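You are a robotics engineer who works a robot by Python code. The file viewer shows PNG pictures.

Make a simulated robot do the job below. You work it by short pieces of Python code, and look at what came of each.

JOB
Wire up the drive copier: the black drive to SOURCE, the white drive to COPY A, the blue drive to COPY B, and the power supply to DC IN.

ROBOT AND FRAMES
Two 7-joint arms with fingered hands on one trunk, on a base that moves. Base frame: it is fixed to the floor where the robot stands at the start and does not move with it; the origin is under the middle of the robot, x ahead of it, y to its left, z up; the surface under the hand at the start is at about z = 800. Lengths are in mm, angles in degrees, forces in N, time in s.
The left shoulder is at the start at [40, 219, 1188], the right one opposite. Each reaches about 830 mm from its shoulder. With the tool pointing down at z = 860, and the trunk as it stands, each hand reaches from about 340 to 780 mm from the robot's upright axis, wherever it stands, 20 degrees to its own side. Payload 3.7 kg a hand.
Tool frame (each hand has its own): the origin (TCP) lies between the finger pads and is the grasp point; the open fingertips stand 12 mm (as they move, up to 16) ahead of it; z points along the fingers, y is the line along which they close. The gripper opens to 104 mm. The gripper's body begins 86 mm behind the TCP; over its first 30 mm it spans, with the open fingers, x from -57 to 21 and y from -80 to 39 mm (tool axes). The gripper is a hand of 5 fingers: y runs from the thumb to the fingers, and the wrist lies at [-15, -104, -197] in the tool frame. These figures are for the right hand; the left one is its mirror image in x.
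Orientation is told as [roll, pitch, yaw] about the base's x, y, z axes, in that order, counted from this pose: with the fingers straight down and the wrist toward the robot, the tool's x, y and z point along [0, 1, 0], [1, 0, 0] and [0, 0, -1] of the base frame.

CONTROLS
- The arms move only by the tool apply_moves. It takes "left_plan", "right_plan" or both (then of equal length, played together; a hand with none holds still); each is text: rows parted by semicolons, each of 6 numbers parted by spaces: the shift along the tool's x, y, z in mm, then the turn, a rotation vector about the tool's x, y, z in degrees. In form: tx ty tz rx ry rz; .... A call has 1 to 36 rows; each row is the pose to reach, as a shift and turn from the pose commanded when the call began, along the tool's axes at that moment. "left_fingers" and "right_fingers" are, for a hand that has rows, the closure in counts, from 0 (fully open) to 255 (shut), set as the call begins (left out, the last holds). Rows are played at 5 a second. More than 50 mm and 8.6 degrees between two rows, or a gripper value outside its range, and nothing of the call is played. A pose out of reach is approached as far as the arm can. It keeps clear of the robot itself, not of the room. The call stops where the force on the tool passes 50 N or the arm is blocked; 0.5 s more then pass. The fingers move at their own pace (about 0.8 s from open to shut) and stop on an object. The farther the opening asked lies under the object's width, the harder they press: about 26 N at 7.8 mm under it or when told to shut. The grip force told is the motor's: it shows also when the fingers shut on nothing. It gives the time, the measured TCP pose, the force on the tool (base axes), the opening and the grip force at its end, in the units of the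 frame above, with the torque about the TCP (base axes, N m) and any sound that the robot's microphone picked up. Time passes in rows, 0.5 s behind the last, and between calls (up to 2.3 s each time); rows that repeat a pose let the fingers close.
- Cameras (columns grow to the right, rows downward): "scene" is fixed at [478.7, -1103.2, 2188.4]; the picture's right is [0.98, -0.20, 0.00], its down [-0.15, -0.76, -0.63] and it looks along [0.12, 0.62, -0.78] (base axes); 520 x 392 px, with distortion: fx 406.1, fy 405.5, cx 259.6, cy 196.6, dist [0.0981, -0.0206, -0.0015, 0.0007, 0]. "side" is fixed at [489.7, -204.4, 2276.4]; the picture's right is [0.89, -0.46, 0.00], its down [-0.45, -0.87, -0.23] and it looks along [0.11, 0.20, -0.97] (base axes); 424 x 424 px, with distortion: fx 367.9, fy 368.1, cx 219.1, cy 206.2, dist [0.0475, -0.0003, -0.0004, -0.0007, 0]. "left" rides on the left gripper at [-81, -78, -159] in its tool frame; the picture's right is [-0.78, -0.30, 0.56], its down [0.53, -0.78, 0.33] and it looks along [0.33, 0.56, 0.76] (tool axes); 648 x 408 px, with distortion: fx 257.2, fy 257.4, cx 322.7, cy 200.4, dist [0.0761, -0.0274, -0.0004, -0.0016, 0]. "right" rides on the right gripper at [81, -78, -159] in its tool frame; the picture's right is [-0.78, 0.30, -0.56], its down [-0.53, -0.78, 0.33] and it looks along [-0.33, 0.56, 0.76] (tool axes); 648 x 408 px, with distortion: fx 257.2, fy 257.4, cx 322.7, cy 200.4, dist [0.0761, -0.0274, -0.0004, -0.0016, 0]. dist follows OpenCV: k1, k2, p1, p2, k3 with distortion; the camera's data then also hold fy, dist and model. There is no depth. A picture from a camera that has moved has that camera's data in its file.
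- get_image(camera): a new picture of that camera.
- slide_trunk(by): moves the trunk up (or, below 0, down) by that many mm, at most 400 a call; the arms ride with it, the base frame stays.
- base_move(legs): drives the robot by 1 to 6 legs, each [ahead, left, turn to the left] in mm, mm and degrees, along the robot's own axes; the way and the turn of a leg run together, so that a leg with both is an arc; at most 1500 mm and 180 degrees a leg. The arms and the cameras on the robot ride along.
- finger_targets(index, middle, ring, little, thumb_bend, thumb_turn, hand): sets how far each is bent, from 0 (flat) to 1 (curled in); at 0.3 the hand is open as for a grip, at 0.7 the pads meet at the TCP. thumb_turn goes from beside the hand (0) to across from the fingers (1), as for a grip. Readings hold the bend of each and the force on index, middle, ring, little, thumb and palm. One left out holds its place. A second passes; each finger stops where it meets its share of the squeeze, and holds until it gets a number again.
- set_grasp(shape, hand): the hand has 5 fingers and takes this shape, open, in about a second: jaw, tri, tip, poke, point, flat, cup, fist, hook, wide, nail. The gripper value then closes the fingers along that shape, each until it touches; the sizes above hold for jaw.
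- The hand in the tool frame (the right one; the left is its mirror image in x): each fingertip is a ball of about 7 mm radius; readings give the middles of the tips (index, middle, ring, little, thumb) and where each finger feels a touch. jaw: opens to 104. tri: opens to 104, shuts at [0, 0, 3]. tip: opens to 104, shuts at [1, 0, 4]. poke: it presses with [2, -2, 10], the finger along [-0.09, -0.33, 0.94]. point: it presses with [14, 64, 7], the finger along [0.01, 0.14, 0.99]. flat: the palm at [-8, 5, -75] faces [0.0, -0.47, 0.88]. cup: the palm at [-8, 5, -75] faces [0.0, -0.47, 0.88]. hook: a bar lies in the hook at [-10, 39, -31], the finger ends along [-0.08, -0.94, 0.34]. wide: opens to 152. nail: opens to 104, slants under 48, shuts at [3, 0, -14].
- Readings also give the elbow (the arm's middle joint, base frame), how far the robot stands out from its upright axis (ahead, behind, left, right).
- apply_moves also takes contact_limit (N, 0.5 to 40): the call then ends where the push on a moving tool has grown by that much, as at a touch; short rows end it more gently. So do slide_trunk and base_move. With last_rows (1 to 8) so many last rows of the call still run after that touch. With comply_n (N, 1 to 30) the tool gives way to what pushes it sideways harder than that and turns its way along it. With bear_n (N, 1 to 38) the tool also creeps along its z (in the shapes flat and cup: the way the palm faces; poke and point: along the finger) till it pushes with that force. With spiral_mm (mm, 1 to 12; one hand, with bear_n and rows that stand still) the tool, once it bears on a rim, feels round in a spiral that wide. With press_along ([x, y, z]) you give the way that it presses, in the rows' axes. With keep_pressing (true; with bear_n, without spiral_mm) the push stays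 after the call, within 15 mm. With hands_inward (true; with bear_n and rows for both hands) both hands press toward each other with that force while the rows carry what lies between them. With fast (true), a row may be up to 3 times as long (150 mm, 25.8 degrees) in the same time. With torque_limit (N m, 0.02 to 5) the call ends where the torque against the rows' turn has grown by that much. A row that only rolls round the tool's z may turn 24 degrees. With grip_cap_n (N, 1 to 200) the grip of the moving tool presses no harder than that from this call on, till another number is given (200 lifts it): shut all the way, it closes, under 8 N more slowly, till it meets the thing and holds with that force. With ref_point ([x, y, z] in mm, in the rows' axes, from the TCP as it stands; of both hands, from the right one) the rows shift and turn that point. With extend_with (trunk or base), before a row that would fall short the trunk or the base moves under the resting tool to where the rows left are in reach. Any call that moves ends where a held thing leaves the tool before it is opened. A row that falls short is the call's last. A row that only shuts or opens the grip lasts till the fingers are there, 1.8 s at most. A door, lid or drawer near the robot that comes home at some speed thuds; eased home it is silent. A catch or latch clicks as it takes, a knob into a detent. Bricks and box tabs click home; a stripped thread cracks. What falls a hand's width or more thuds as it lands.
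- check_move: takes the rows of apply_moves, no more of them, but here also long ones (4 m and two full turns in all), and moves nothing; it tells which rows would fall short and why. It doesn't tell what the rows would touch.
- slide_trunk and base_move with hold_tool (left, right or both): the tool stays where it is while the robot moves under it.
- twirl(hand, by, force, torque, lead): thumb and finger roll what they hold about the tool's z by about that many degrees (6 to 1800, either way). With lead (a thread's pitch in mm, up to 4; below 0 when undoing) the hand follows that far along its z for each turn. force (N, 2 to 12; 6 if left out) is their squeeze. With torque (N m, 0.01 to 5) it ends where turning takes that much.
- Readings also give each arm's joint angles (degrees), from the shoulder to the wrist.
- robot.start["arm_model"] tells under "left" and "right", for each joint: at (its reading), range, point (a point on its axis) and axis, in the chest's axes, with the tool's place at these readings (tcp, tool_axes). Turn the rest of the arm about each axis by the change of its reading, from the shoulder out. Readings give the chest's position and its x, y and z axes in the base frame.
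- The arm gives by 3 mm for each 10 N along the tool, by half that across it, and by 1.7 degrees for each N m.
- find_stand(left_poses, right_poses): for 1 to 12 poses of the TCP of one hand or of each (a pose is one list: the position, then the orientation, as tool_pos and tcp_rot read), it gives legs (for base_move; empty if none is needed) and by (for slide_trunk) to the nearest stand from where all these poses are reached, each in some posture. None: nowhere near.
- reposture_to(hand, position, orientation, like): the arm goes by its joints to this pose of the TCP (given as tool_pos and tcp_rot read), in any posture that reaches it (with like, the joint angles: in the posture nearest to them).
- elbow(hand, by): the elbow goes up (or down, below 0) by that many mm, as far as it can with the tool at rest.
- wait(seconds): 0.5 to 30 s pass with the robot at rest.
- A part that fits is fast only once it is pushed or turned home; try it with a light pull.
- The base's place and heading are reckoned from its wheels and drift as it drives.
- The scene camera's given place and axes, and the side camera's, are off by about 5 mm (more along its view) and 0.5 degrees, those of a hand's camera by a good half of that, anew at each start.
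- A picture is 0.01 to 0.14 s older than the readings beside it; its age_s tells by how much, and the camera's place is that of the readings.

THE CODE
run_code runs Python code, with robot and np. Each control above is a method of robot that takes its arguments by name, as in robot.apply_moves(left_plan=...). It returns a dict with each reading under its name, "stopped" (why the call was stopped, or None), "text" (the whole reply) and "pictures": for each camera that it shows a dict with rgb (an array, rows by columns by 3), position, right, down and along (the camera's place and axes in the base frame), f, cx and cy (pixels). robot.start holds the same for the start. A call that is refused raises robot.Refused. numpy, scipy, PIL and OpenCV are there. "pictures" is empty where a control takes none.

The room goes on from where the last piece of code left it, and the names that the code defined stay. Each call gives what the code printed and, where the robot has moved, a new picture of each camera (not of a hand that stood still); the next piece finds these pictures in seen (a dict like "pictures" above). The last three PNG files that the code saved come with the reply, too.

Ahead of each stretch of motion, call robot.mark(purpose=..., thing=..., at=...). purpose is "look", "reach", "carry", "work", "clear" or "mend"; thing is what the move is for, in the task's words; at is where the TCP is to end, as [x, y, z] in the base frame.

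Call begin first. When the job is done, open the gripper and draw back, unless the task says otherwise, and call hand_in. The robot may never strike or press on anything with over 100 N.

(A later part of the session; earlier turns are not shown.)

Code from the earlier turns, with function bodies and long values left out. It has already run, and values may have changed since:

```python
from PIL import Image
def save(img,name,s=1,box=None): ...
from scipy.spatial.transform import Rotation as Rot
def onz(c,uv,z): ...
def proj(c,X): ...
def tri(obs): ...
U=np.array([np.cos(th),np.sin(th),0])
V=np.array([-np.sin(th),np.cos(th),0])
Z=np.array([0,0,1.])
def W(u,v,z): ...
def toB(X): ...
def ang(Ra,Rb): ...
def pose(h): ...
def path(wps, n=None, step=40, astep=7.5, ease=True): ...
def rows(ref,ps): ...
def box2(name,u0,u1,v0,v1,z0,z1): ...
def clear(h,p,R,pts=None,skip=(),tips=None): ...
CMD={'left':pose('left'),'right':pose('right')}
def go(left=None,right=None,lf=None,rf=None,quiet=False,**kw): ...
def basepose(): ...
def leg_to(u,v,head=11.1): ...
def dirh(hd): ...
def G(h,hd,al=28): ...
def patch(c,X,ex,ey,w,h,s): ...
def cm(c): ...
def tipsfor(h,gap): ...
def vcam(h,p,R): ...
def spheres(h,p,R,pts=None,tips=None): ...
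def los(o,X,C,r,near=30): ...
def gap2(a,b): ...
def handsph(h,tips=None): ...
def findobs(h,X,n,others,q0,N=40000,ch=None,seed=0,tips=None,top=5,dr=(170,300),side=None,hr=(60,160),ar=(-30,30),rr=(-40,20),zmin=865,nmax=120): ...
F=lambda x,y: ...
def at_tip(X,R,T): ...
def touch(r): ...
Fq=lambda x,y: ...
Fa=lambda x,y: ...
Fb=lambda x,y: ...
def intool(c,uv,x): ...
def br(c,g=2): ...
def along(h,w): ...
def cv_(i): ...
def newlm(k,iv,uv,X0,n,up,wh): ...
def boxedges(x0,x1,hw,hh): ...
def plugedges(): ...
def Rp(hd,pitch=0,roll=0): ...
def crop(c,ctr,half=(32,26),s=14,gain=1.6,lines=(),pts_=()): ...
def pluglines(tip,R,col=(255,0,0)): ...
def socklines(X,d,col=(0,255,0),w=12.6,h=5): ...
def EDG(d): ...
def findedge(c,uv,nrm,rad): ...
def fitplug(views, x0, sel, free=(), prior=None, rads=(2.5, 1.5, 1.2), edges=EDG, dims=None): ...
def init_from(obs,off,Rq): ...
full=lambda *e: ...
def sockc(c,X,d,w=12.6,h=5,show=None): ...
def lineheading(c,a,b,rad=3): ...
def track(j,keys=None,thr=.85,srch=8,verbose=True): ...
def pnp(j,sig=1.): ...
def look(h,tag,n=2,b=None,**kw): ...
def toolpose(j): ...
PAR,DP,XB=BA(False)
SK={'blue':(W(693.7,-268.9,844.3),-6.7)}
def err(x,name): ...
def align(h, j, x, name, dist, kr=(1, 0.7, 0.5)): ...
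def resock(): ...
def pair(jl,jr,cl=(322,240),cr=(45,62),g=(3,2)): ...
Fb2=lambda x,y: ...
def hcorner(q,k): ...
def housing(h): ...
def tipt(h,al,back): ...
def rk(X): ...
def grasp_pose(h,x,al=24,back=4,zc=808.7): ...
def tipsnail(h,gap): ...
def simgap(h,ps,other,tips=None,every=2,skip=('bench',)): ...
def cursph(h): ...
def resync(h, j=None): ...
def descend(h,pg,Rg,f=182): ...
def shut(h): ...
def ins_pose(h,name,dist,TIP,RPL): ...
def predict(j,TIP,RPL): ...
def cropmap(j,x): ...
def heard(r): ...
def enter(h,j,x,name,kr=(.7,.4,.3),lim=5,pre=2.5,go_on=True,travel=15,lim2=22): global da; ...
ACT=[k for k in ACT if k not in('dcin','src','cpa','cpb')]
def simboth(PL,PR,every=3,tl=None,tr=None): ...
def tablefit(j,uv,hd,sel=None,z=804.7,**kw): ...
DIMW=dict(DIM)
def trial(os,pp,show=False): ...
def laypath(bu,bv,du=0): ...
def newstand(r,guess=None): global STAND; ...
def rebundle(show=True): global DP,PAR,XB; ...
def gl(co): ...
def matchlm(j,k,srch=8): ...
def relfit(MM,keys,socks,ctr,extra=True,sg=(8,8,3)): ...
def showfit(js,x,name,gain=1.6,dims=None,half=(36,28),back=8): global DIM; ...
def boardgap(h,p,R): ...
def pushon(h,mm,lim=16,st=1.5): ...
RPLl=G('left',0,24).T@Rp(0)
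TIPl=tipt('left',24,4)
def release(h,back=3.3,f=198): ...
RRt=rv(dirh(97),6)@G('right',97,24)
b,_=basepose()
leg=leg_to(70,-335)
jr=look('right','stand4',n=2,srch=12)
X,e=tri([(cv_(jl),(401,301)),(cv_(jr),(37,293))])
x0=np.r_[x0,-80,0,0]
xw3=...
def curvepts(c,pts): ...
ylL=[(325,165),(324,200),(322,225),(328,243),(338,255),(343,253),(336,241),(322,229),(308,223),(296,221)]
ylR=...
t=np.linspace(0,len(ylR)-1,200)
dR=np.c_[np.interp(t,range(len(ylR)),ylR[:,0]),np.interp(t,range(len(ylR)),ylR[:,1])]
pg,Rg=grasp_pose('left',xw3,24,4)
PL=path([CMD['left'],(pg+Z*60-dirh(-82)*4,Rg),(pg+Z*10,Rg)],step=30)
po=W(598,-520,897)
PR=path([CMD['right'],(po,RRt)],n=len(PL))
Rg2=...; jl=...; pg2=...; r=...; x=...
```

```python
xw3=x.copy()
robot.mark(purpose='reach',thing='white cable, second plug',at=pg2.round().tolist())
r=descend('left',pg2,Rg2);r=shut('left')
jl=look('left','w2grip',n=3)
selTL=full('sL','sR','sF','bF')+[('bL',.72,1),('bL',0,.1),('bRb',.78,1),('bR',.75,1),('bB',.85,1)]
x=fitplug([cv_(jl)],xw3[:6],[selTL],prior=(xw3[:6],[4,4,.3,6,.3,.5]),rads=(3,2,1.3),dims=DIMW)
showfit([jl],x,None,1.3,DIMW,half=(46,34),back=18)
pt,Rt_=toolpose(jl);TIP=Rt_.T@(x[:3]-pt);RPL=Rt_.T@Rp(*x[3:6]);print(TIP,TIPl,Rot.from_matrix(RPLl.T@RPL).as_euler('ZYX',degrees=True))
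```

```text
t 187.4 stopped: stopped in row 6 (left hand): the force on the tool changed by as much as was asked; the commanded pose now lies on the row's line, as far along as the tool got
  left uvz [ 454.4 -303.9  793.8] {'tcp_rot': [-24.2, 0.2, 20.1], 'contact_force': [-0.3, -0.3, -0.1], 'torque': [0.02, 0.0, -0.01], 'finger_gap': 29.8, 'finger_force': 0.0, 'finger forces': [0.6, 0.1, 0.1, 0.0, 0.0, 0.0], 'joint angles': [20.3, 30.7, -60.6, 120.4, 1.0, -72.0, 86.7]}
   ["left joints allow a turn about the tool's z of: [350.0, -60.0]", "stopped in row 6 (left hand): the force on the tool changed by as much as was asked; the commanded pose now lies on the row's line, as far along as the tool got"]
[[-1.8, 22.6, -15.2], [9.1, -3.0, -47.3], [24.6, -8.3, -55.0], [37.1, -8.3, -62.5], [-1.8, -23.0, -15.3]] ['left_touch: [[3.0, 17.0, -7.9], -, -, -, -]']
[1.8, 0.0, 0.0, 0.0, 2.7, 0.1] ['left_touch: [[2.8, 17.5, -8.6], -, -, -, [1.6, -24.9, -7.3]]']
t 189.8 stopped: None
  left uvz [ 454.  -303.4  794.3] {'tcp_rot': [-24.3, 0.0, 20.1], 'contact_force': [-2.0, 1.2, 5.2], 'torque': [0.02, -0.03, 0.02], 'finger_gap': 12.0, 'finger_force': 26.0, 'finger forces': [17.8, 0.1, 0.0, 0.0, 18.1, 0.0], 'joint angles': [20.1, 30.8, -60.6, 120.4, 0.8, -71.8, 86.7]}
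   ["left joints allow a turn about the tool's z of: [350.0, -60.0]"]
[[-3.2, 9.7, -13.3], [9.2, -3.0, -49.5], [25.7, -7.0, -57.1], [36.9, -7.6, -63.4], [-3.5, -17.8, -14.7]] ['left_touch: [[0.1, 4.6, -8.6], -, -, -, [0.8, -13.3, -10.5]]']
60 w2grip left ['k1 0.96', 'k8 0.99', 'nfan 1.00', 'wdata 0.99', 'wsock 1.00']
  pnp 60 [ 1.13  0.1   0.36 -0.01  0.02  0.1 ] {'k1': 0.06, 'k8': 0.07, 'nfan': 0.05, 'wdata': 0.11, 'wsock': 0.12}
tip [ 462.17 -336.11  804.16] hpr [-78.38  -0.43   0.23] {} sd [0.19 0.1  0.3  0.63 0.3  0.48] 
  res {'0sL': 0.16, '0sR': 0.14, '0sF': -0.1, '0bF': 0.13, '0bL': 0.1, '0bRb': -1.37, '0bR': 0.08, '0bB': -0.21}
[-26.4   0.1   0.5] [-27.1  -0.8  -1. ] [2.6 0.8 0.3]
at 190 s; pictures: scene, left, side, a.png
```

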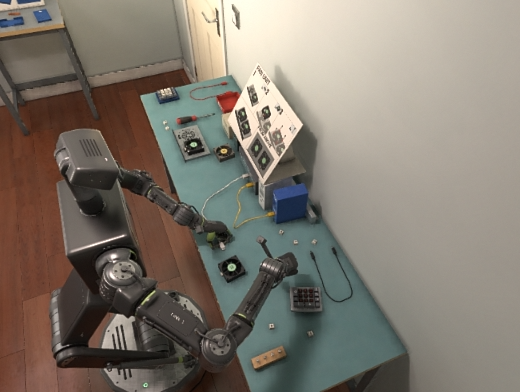

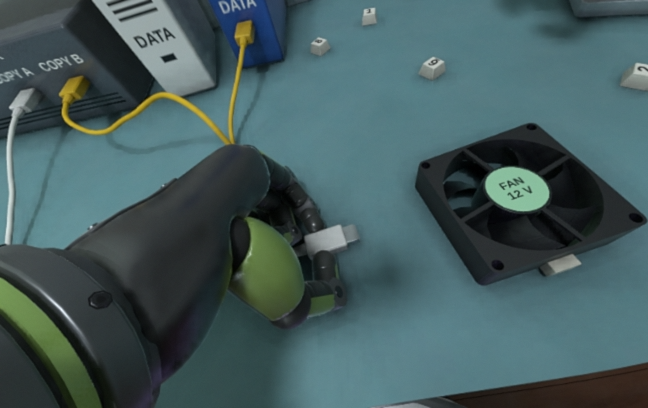

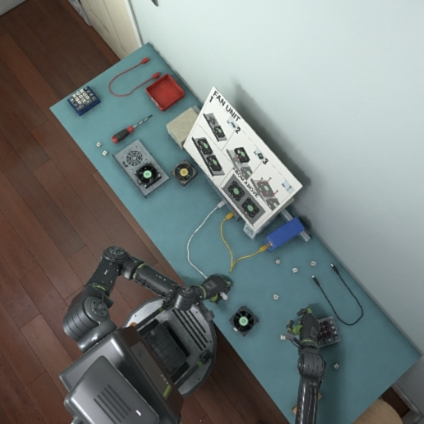

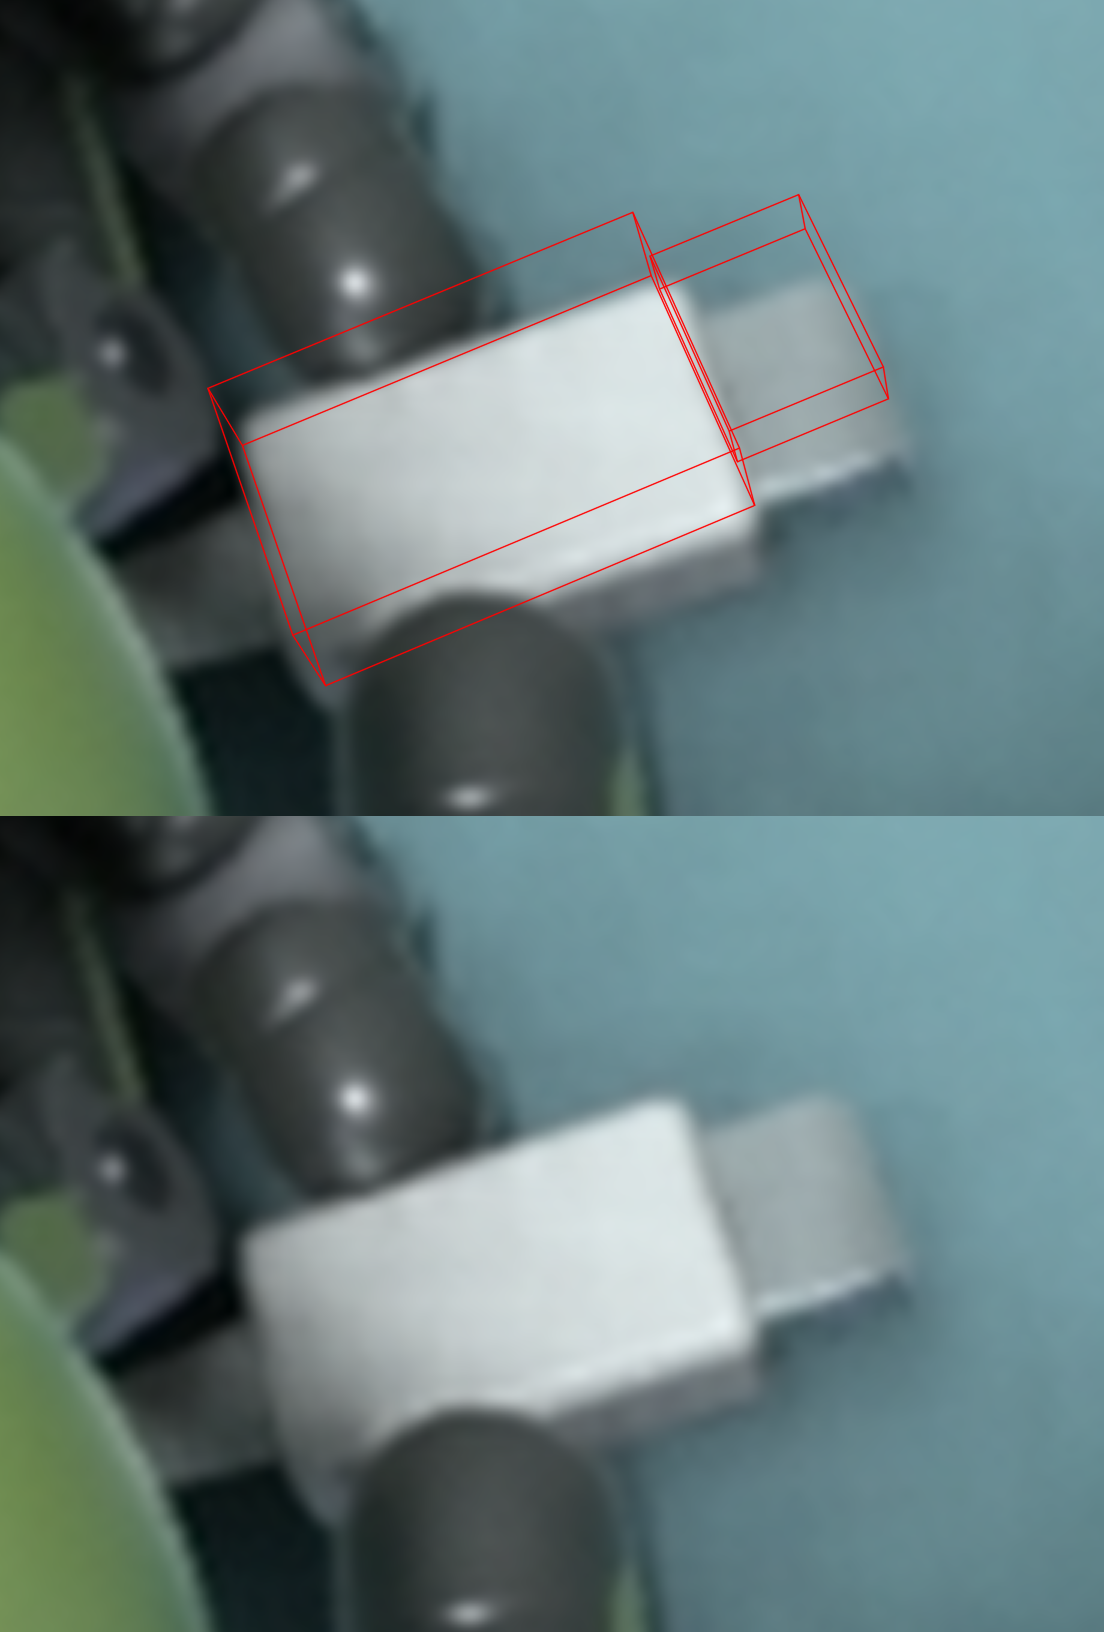

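```python
x0=xw3[:6].copy();x0[:3]+=-U*4.3-V*1.2;x0[3]=-83
x=fitplug([cv_(jl)],x0,[selTL],prior=(x0,[4,4,.3,6,.3,.5]),rads=(3,2,1.3),dims=DIMW)
showfit([jl],x,None,1.3,DIMW,half=(40,26),back=18)
pt,Rt_=toolpose(jl);TIP=Rt_.T@(x[:3]-pt);RPL=Rt_.T@Rp(*x[3:6]);print(TIP,TIPl,Rot.from_matrix(RPLl.T@RPL).as_euler('ZYX',degrees=True))
jr=look('right','wobs',n=4)
def trisock(js,name,w=12.6,h=5):
    X,hd=SK[name]
    for it in range(3):
        X,e=tri([(cv_(j),proj(cv_(j),sockc(cv_(j),X,dirh(hd),w,h))) for j in js])
    print('socket',toB(X).round(2),'res',e.round(2),'shift',(Rp(hd).T@(X-SK[name][0])).round(2));return X
Xw=trisock([55,58,59,60,jr],'white')
print([toB(XB[k]).round(1) for k in('wblank','wdata','wsock')])
ims=[np.clip(patch(cv_(j),Xw+Z*8,np.cross(dirh(4),Z),Z,70,70,5)*1.5,0,255).astype(np.uint8) for j in(55,58,60,jr)]
Image.fromarray(np.hstack(ims)).save('b.png')
```

```text
tip [ 456.57 -337.03  803.96] hpr [-83.31  -0.43   0.17] {} sd [0.17 0.07 0.36 0.36 0.3  0.44] 
  res {'0sL': 0.06, '0sR': -0.06, '0sF': -0.08, '0bF': 0.04, '0bL': -0.08, '0bRb': 0.86, '0bR': 0.05, '0bB': 0.05}
[-26.4  -5.6   0.7] [-27.1  -0.8  -1. ] [-2.3  0.8  0.2]
61 wobs right ['bk1 0.96', 'bk2 0.96', 'k1 0.98', 'k2 0.99', 'k5 0.94', 'k8 0.96', 'nfan 0.89', 'wdata 0.90', 'wsock 1.00']
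  pnp 61 [ 0.81 -0.08 -0.75  0.01 -0.07  0.2 ] {'bk1': 0.34, 'bk2': 0.31, 'k1': 0.17, 'k2': 0.47, 'k5': 0.25, 'k8': 0.13, 'nfan': 0.31, 'wdata': 0.06, 'wsock': 0.16}
socket [ 677.2 -187.7  844.6] res [0.2 0.  0.1 0.1 0.1] shift [-1.3 -1.3  0.1]
[array([ 677.3, -187. ,  947.3]), array([ 677.3, -188. ,  853.1]), array([ 677.1, -188.4,  840.3])]
at 190 s; pictures: a.png, b.png
```

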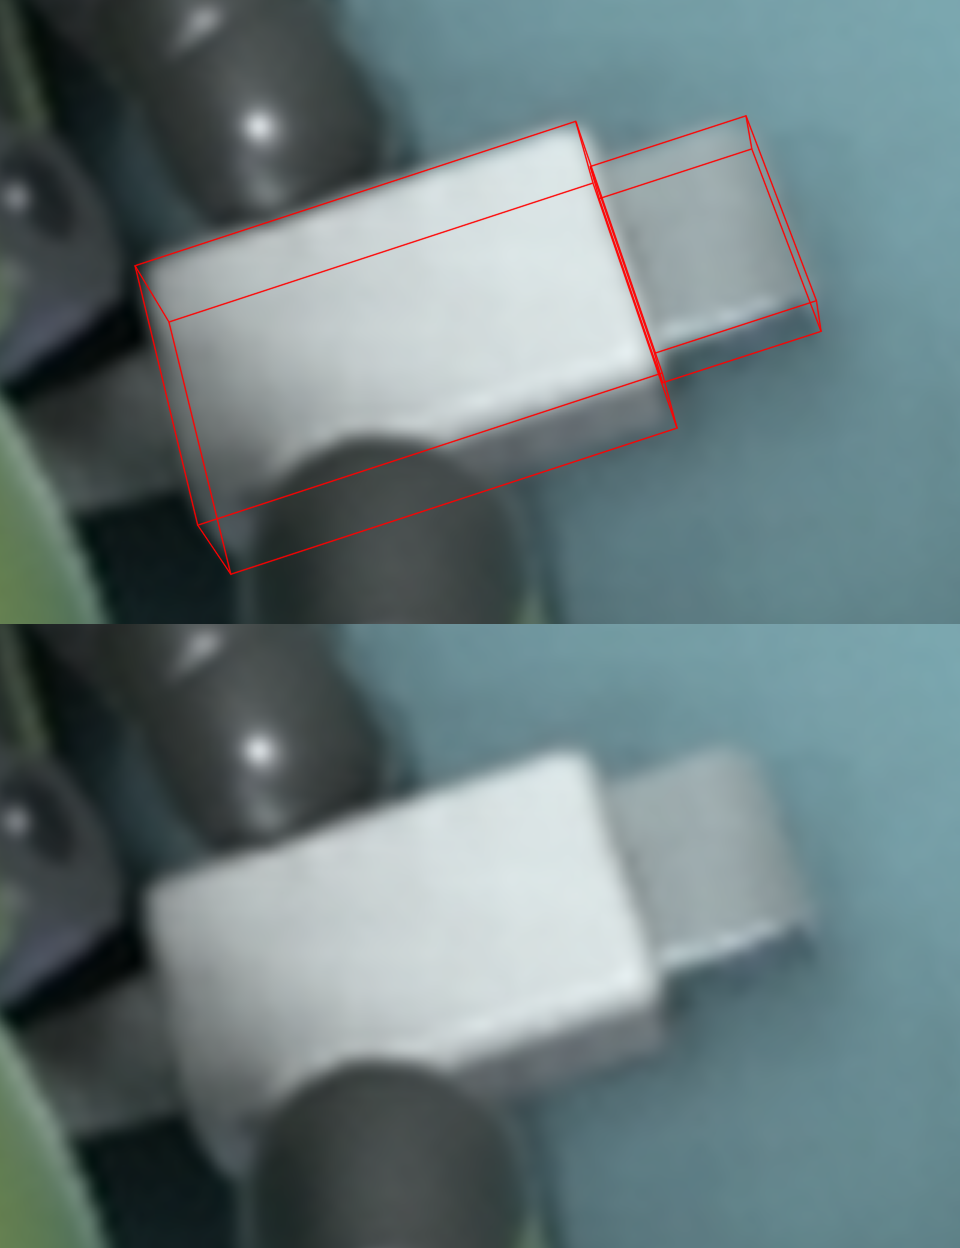

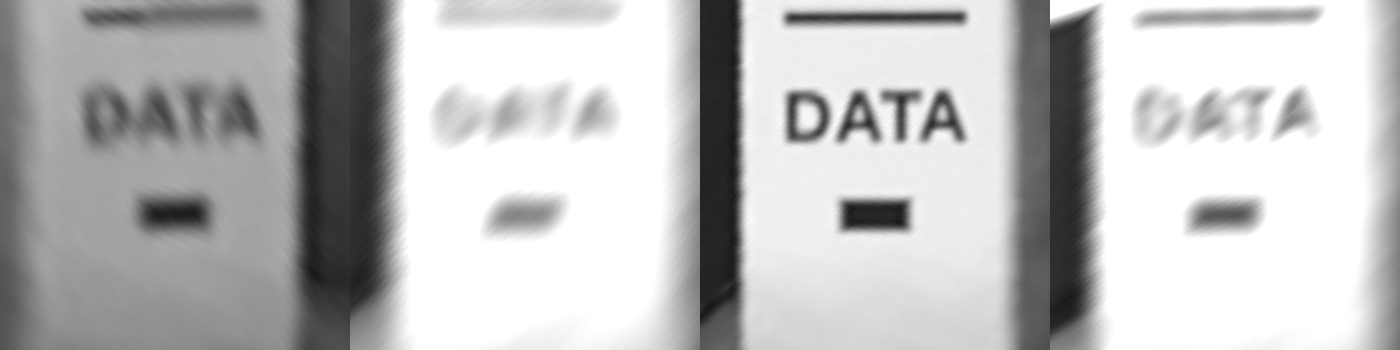

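```python
SK['white']=(Xw,5.2)
TIP[1]=-3.5
pi_,Ri_=ins_pose('left','white',8.5,TIP,RPL);p_,R_=CMD['left']
wp=[(p_+Z*16,R_),(W(472,-296,870),G('left',-66,24)),(W(530,-268,915),G('left',-38,24)),(W(600,-218,912),G('left',-8,24)),(pi_-dirh(5)*6+Z*28,Ri_),(pi_,Ri_)]
PL=[(p_+Z*7,R_),(p_+Z*16,R_)]+path(wp,step=30,astep=7)
tl=tipsnail('left',10);simgap('left',PL,cursph('right'),tl,2)
print(robot.check_move(left_plan=rows(CMD['left'],PL))['text'][:200])
robot.mark(purpose='carry',thing='white cable, second plug to the white drive',at=pi_.round().tolist())
r=go(left=PL);print(heard(r),r['left_fingertips'],touch(r))
jl=look('left','w_pre',n=4);jr=look('right','w_pre',n=4)
x0=predict(jl,TIP,RPL);showfit([jl,jr],x0,'white',1.3,DIMW,half=(38,28),back=10)
```

```text
l 0 [ 454. -303.  801.] [ 21.  30. -60. 121.   2. -73.  86.] err0 ('ycoil', np.float64(33.0), 11) other 227
l 2 [ 458. -302.  829.] [ 22.  29. -59. 124.   2. -81.  88.] err0 ('ycoil', np.float64(35.0), 15) other 211
l 4 [ 475. -295.  874.] [ 26.  22. -56. 126.  -2. -98.  93.] err0 ('ycoil', np.float64(37.0), 14) other 177
l 6 [ 500. -283.  902.] [  30.   15.  -53.  123.   -6. -109.   97.] err0 ('ycoil', np.float64(38.3), 12) other 151
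l 8 [ 529. -269.  915.] [  24.    2.  -40.  117.  -23. -112.   87.] err0 ('ycoil', np.float64(43.8), 21) other 137
l 10 [ 559. -250.  915.] [  25.   -5.  -34.  108.  -33. -112.   89.] err0 ('ycoil', np.float64(41.6), 21) other 141
l 12 [ 590. -227.  913.] [  29.  -10.  -28.   97.  -40. -112.   95.] err0 ('ycoil', np.float64(40.0), 21) other 143
l 14 [ 619. -195.  894.] [  33.  -11.  -23.   85.  -43. -110.  105.] err0 ('ycoil', np.float64(28.3), 22) other 146
l 16 [ 637. -179.  848.] [  35.  -12.  -19.   72.  -43. -105.  116.] err0 ('yarch', np.float64(-9.9), 25) other 162
l 17 [ 640. -179.  834.] [  35.  -12.  -19.   70.  -43. -103.  118.] err0 ('yarch', np.float64(-19.1), 25) other 167
every row is in reach
left fingertips at the last pose, as now bent (base frame): [[657.0, -44.0, 846.0], [636.0, -64.0, 873.0], [620.0, -74.0, 874.0], [609.0, -79.0, 875.0], [665.0, -70.0, 848.0]]
t 193.9 stopped: None
  left uvz [ 640.6 -177.7  831.3] {'tcp_rot': [-24.8, -0.1, 108.9], 'contact_force': [-0.8, 0.1, -0.3], 'torque': [-0.02, -0.03, -0.01], 'finger_gap': 9.3, 'finger_force': 12.0, 'finger forces': [14.6, 0.1, 0.0, 0.0, 14.5, 0.0], 'joint angles': [39.5, -1.0, -37.3, 71.0, -22.5, -110.2, 129.0]}
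   ["left joints allow a turn about the tool's z of: [160.0, -70.0]"]
[] [[-7.3, 10.8, -13.2], [8.6, -2.6, -58.9], [25.1, -3.4, -65.5], [36.8, -5.8, -70.7], [-3.2, -14.7, -15.0]] ['left_touch: [[-5.1, 7.4, -10.3], -, -, -, [-4.8, -9.6, -11.5]]']
62 w_pre left ['ofan 0.99', 'wblank 0.92', 'wsock 0.93']
  pnp 62 [-0.94  0.61 -1.07  0.05 -0.05  0.11] {'ofan': 0.05, 'wblank': 0.06, 'wsock': 0.12}
63 w_pre right ['bk1 0.97', 'bk2 0.97', 'k1 0.97', 'k2 0.99', 'k5 0.97', 'k8 0.97', 'nfan 1.00', 'wdata 0.97', 'wsock 0.99']
  pnp 63 [-0.1  -0.76 -1.02  0.06 -0.08  0.13] {'bk1': 0.36, 'bk2': 0.1, 'k1': 0.22, 'k2': 0.8, 'k5': 0.28, 'k8': 0.17, 'nfan': 0.22, 'wdata': 0.16, 'wsock': 0.15}
at 194 s; pictures: scene, left, side, a.png
```

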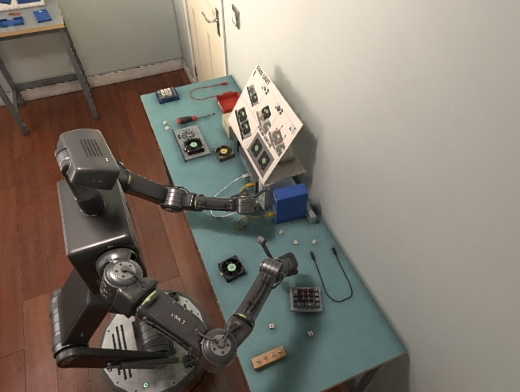

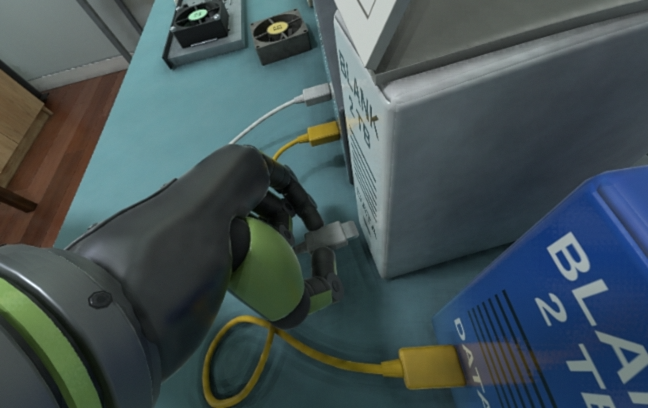

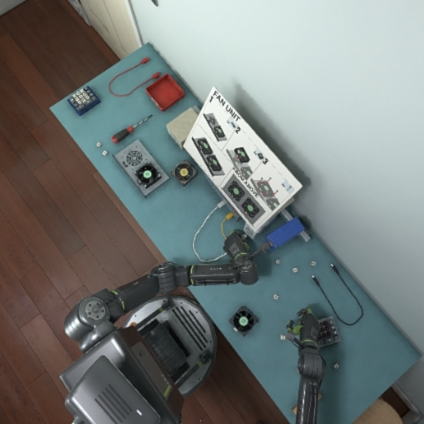

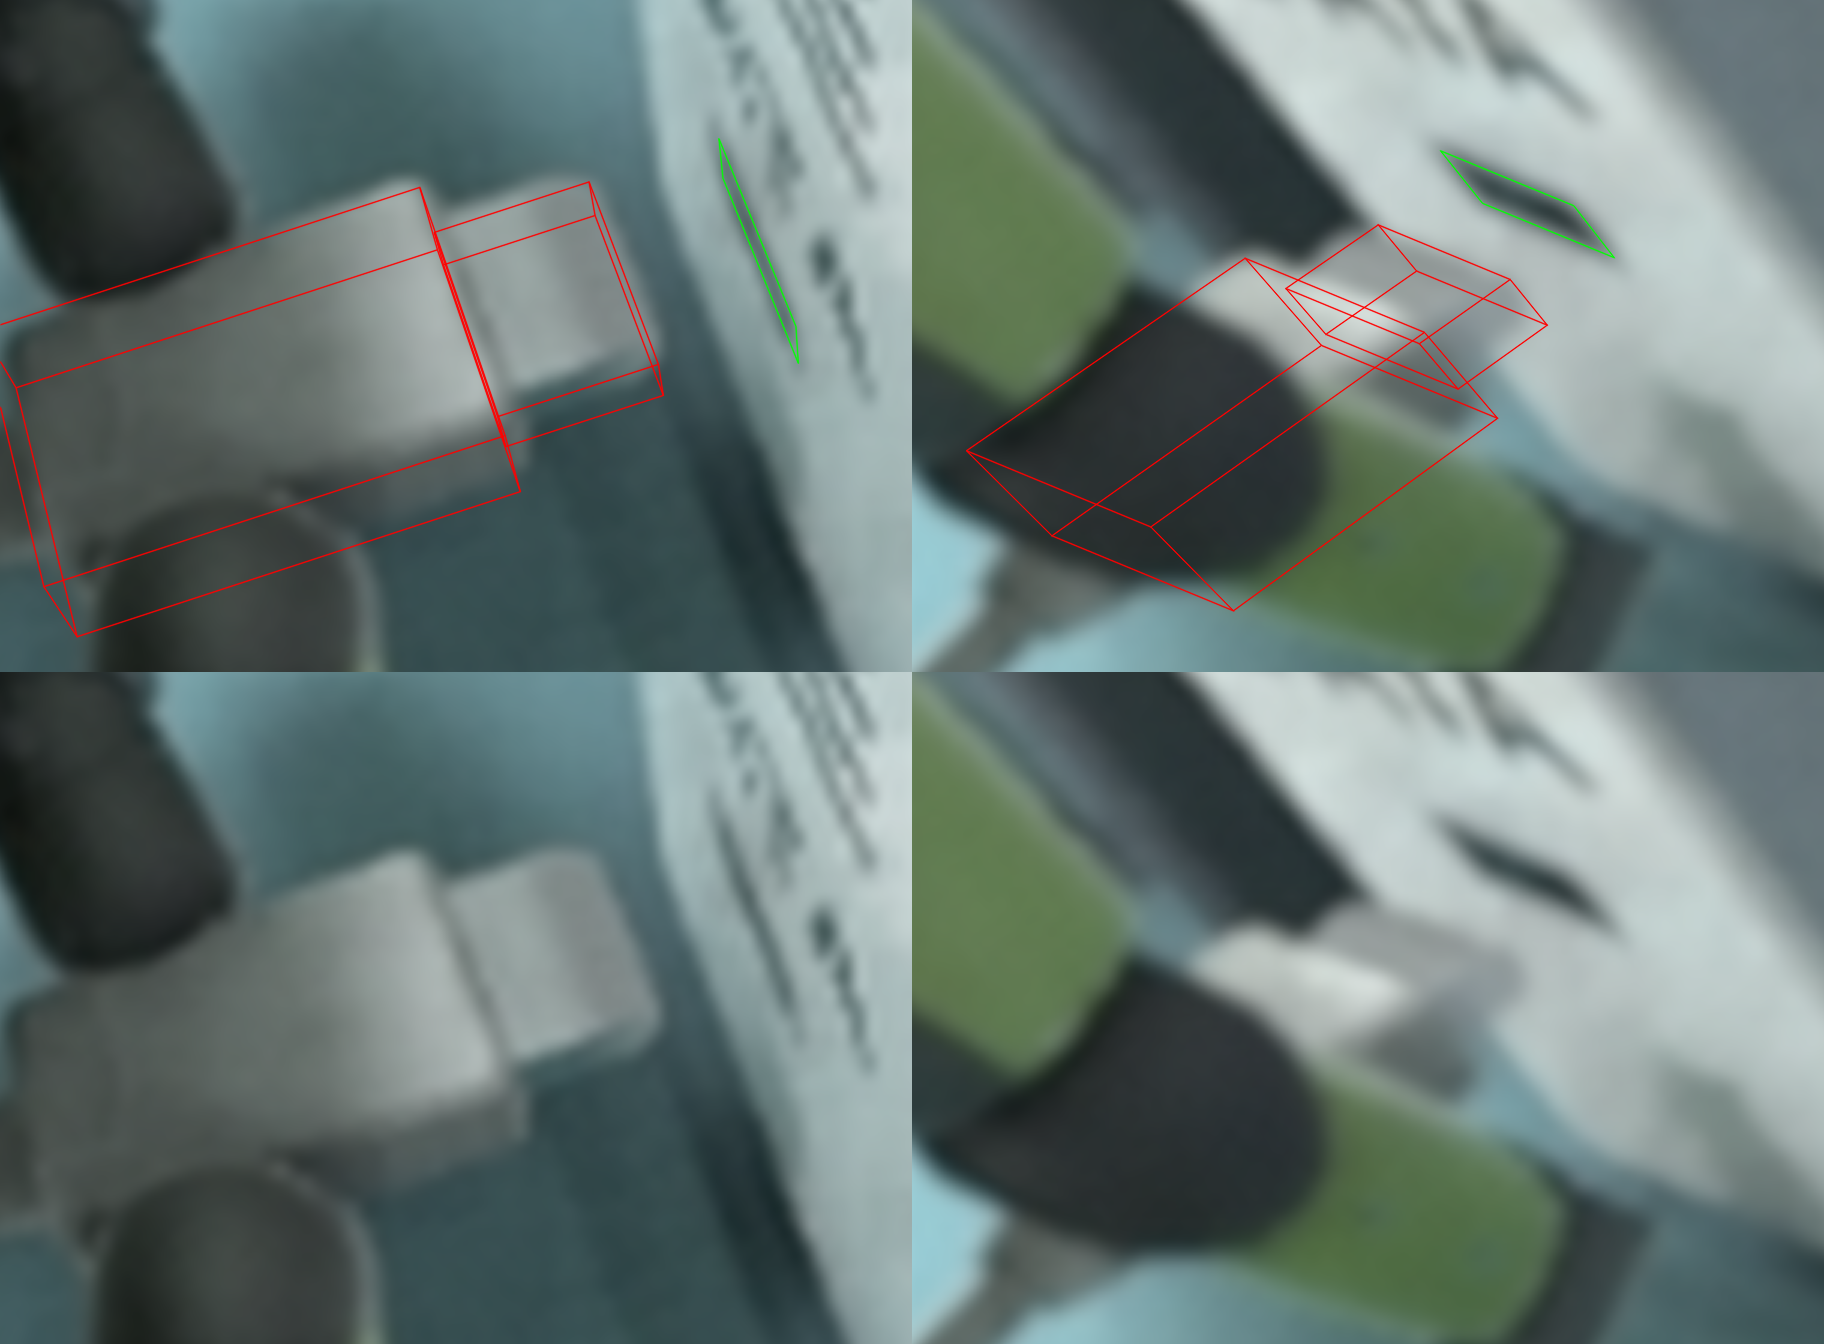

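```python
selWL=full('sL','sR','sF','bF')+[('bL',.72,1),('bL',0,.08),('bRb',.78,1),('bR',.75,1),('bB',.7,1)]
selOR=full('sL','sRb','sF','sR')+[('bF',0,1),('bR',.78,1),('bRb',.9,1),('bL',.82,1)]
x1=x0.copy();x1[:3]+=V*1.1
x=fitplug([cv_(jl),cv_(jr)],x1,[selWL,selOR],prior=(x1,[3,3,3,6,4,3]),rads=(2.2,1.5,1.2),dims=DIMW)
err(x,'white');showfit([jl,jr],x,'white',1.3,DIMW,half=(38,28),back=10)
c=cv_(jl);a=onz(c,(392,277),800.8);b=onz(c,(505,246),800.8);print(toB(a),toB(b),lineheading(c,a,b,2))
a=onz(c,(395,92),966);b=onz(c,(600,22),966);print(toB(a),toB(b))
```

```text
tip [ 669.69 -185.48  842.05] hpr [ 6.57  2.67 -0.42] {} sd [0.15 0.19 0.25 0.94 1.43 0.71] 
  res {'0sL': -0.17, '0sR': -0.06, '0sF': 0.35, '0bF': -0.32, '0bL': -0.04, '0bRb': 0.21, '0bR': 0.19, '0bB': 0.23, '1sL': 0.19, '1sRb': 0.05, '1sF': -0.43, '1sR': -0.33, '1bF': 0.9, '1bR': 0.05, '1bRb': 0.94, '1bL': -0.6}
white along -7.30 left 2.85 up -2.50  dyaw 1.4 pitch 2.7 roll -0.4
[ 688.5 -213.1  800.8] [ 775.1 -207.6  800.8] (np.float64(4.2980536790243145), array([ 732. , -209.4,  800.8]), np.float64(3.299030284725623))
[ 682.  -212.7  966. ] [ 731.1 -208.3  966. ]
at 194 s; pictures: a.png
```

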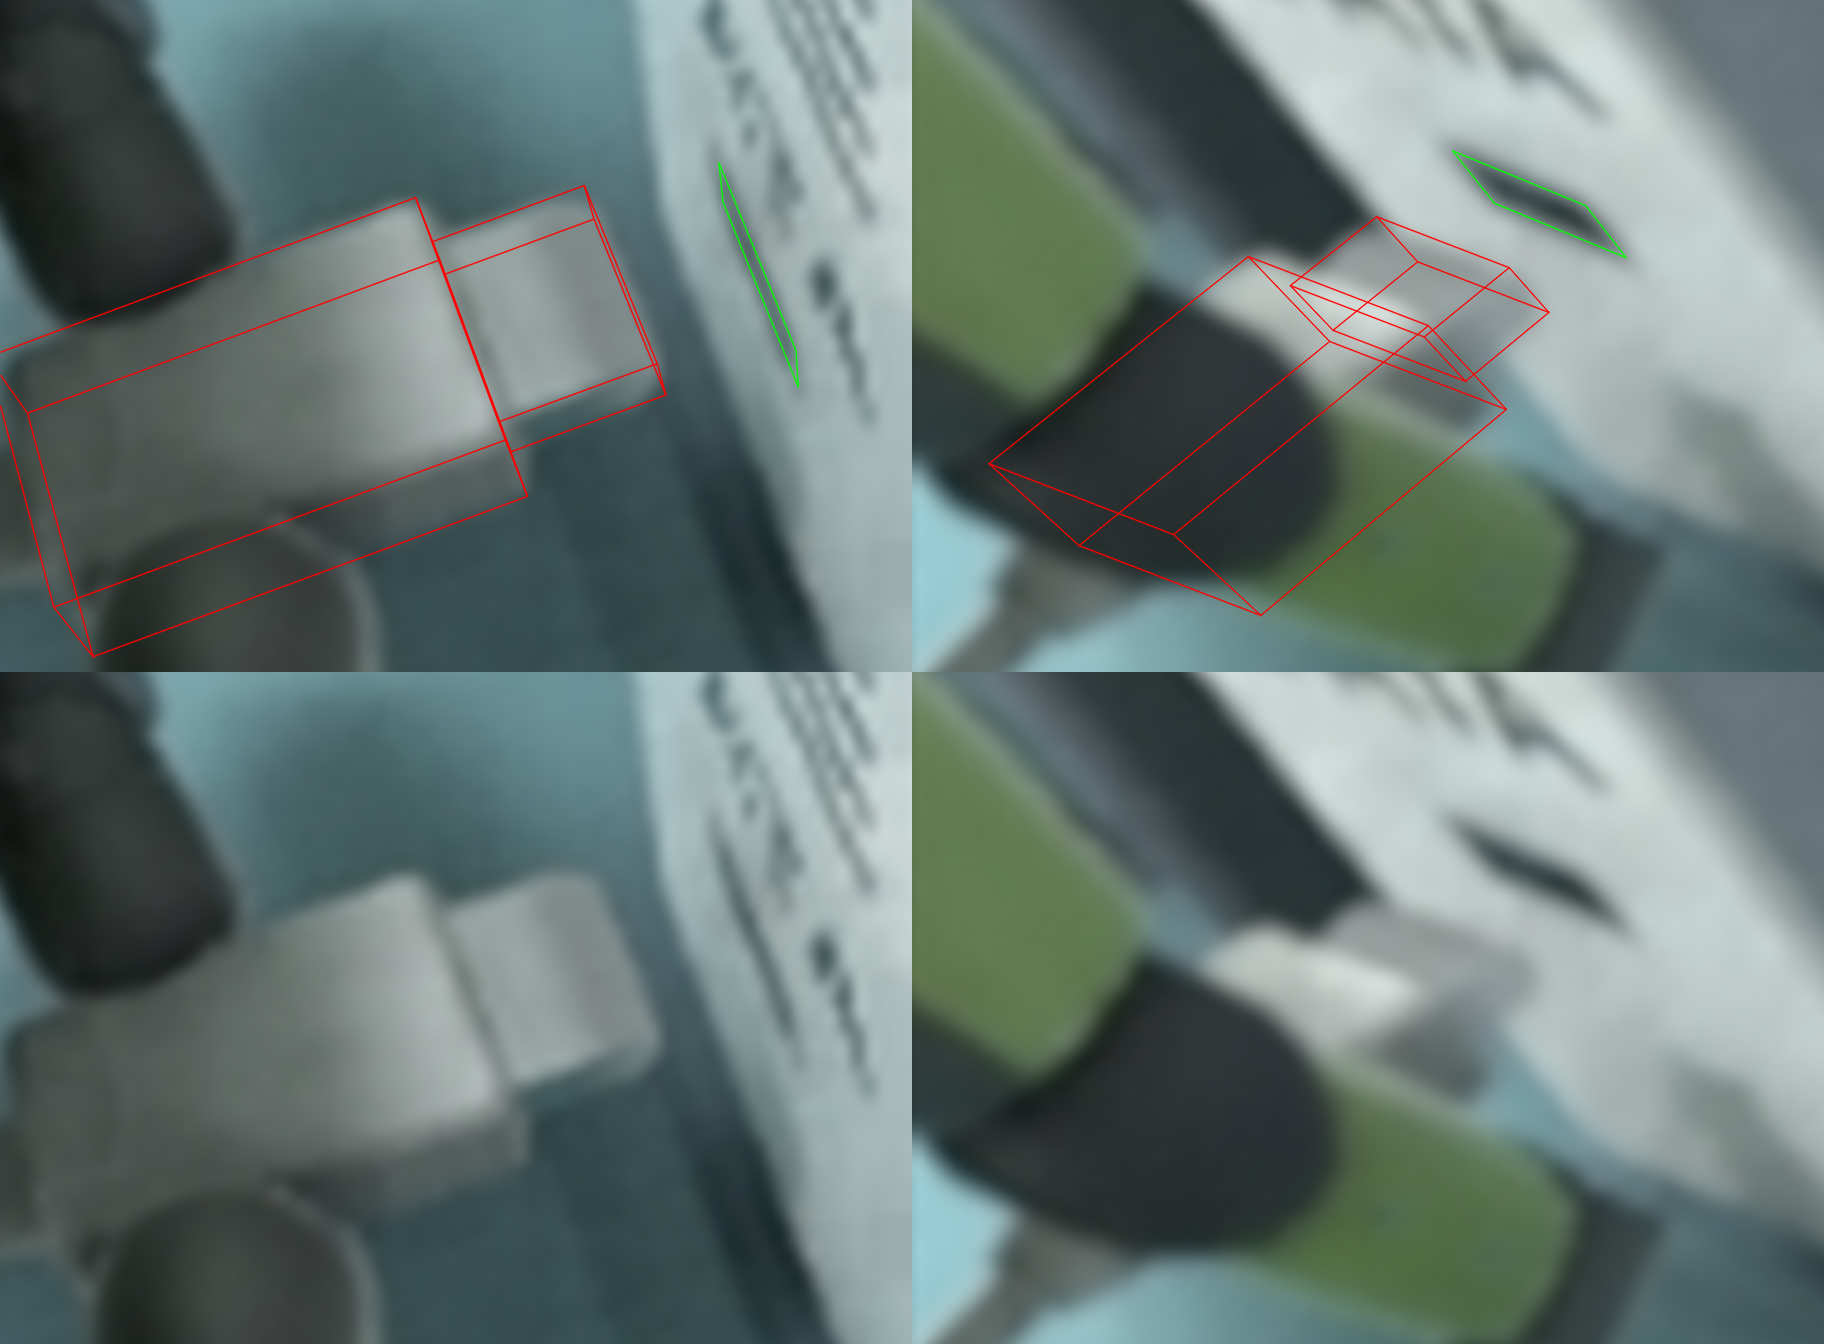

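```python
SK['white']=(SK['white'][0],4.8)
pa,Ra,da=align('left',jl,x,'white',-9,(.7,.4,.3))
robot.mark(purpose='work',thing='white cable plug into the white drive',at=pa.round().tolist())
r=enter('left',jl,x,'white',kr=(.7,.4,.3),pre=3,travel=7.5,lim2=20)
WK=['wblank','wdata','wsock'];ACT[:]=[k for k in ACT if k not in WK]
jl=look('left','w_in',n=2);jr=look('right','w_in',n=2)
pair(jl,jr,cl=(345,232),cr=(50,55),g=(1.5,1.3))
```

```text
t 196.1 stopped: stopped in row 8 (left hand): the force on the tool changed by as much as was asked; the commanded pose now lies on the row's line, as far along as the tool got
  left uvz [ 647.7 -180.1  834.3] {'tcp_rot': [-23.6, -0.2, 107.7], 'contact_force': [-2.5, -2.0, -0.4], 'torque': [-0.01, -0.03, -0.06], 'finger_gap': 9.0, 'finger_force': 17.3, 'finger forces': [17.3, 0.1, 0.1, 0.0, 17.7, 0.0], 'joint angles': [41.2, -1.7, -36.8, 68.5, -21.8, -109.4, 127.4]}
   ["left joints allow a turn about the tool's z of: [160.0, -70.0]", "stopped in row 8 (left hand): the force on the tool changed by as much as was asked; the commanded pose now lies on the row's line, as far along as the tool got"]
depth -0.2 []
64 w_in left ['ofan 1.00']
  pnp 64 [-0.73 -0.25 -0.15 -0.04  0.03  0.11] {'ofan': 0.05}
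65 w_in right ['bk1 1.00', 'bk2 0.99', 'k1 0.97', 'k2 0.99', 'k5 0.98', 'k8 0.96', 'nfan 1.00']
  pnp 65 [-0.15 -0.34 -1.04 -0.04 -0.09  0.09] {'bk1': 0.49, 'bk2': 0.07, 'k1': 0.1, 'k2': 0.63, 'k5': 0.14, 'k8': 0.12, 'nfan': 0.12}
at 196 s; pictures: scene, left, side, a.png
```

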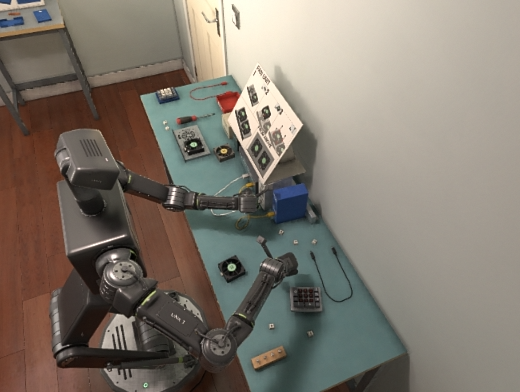

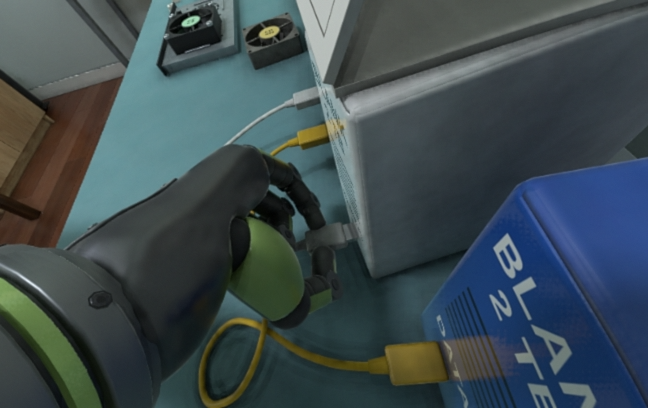

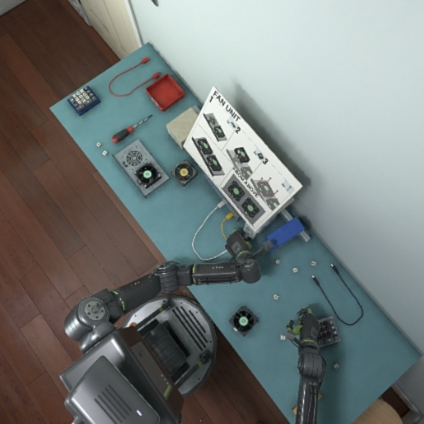

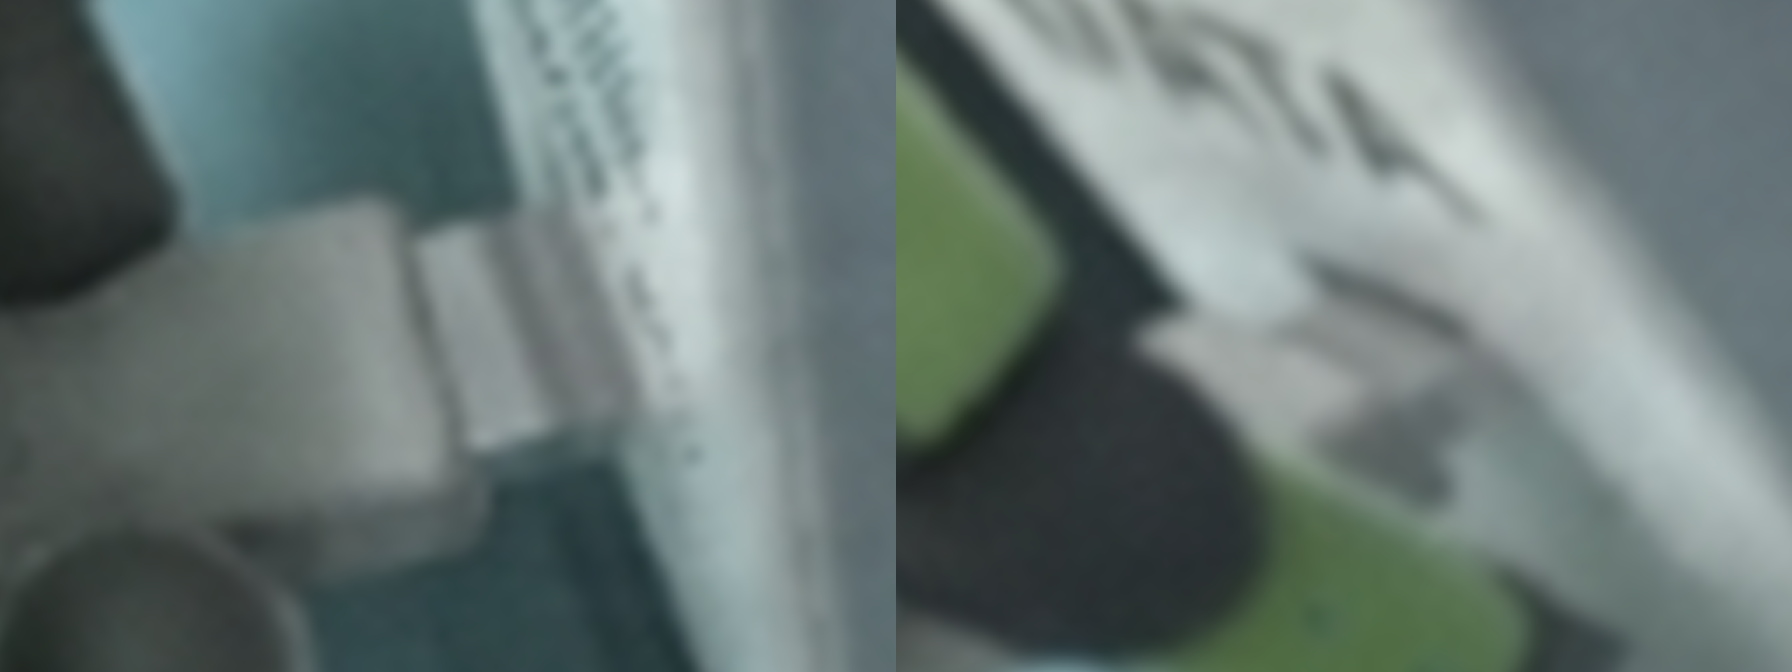

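```python
ACT+=WK
jl=look('left','w_in',n=6);jr=look('right','w_in',n=6)
ACT[:]=[k for k in ACT if k not in WK]
x0=predict(jl,toolpose(62)[1].T@(x[:3]-toolpose(62)[0]),toolpose(62)[1].T@Rp(*x[3:6]));err(x0,'white')
x0[3]-=3
x2=fitplug([cv_(jl),cv_(jr)],x0,[[e for e in selWL if e[0]!='sF'],[e for e in selOR if e[0] not in('bF',)]],prior=(x0,[3,3,3,6,4,3]),rads=(2.2,1.5,1.2),dims=DIMW)
err(x2,'white');showfit([jl,jr],x2,'white',1.4,DIMW,half=(38,28),back=10)
```

```text
66 w_in left ['ofan 1.00', 'wblank 0.75-']
  pnp 66 [-0.73 -0.26 -0.16 -0.04  0.03  0.11] {'ofan': 0.05}
67 w_in right ['bk1 1.00', 'bk2 1.00', 'k1 0.97', 'k2 0.99', 'k5 1.00', 'k8 0.99', 'nfan 1.00', 'wdata 0.80-', 'wsock 0.62-']
  pnp 67 [-0.15 -0.42 -1.05 -0.03 -0.09  0.09] {'bk1': 0.5, 'bk2': 0.08, 'k1': 0.1, 'k2': 0.61, 'k5': 0.15, 'k8': 0.14, 'nfan': 0.13}
white along -0.06 left -0.77 up 0.95  dyaw 0.7 pitch 1.5 roll -0.5
tip [ 677.24 -189.81  844.12] hpr [-0.34  2.57 -0.69] {} sd [0.13 0.21 0.38 1.09 1.79 0.87] 
  res {'0sL': -0.03, '0sR': -0.09, '0bF': -0.13, '0bL': -0.01, '0bRb': 0.11, '0bR': 0.79, '0bB': 0.03, '1sL': -0.29, '1sRb': 0.09, '1sF': 1.22, '1sR': -0.37, '1bR': 0.05, '1bRb': -0.03, '1bL': 0.31}
white along -0.16 left -2.14 up -0.43  dyaw -5.1 pitch 2.6 roll -0.7
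at 196 s; pictures: a.png
```

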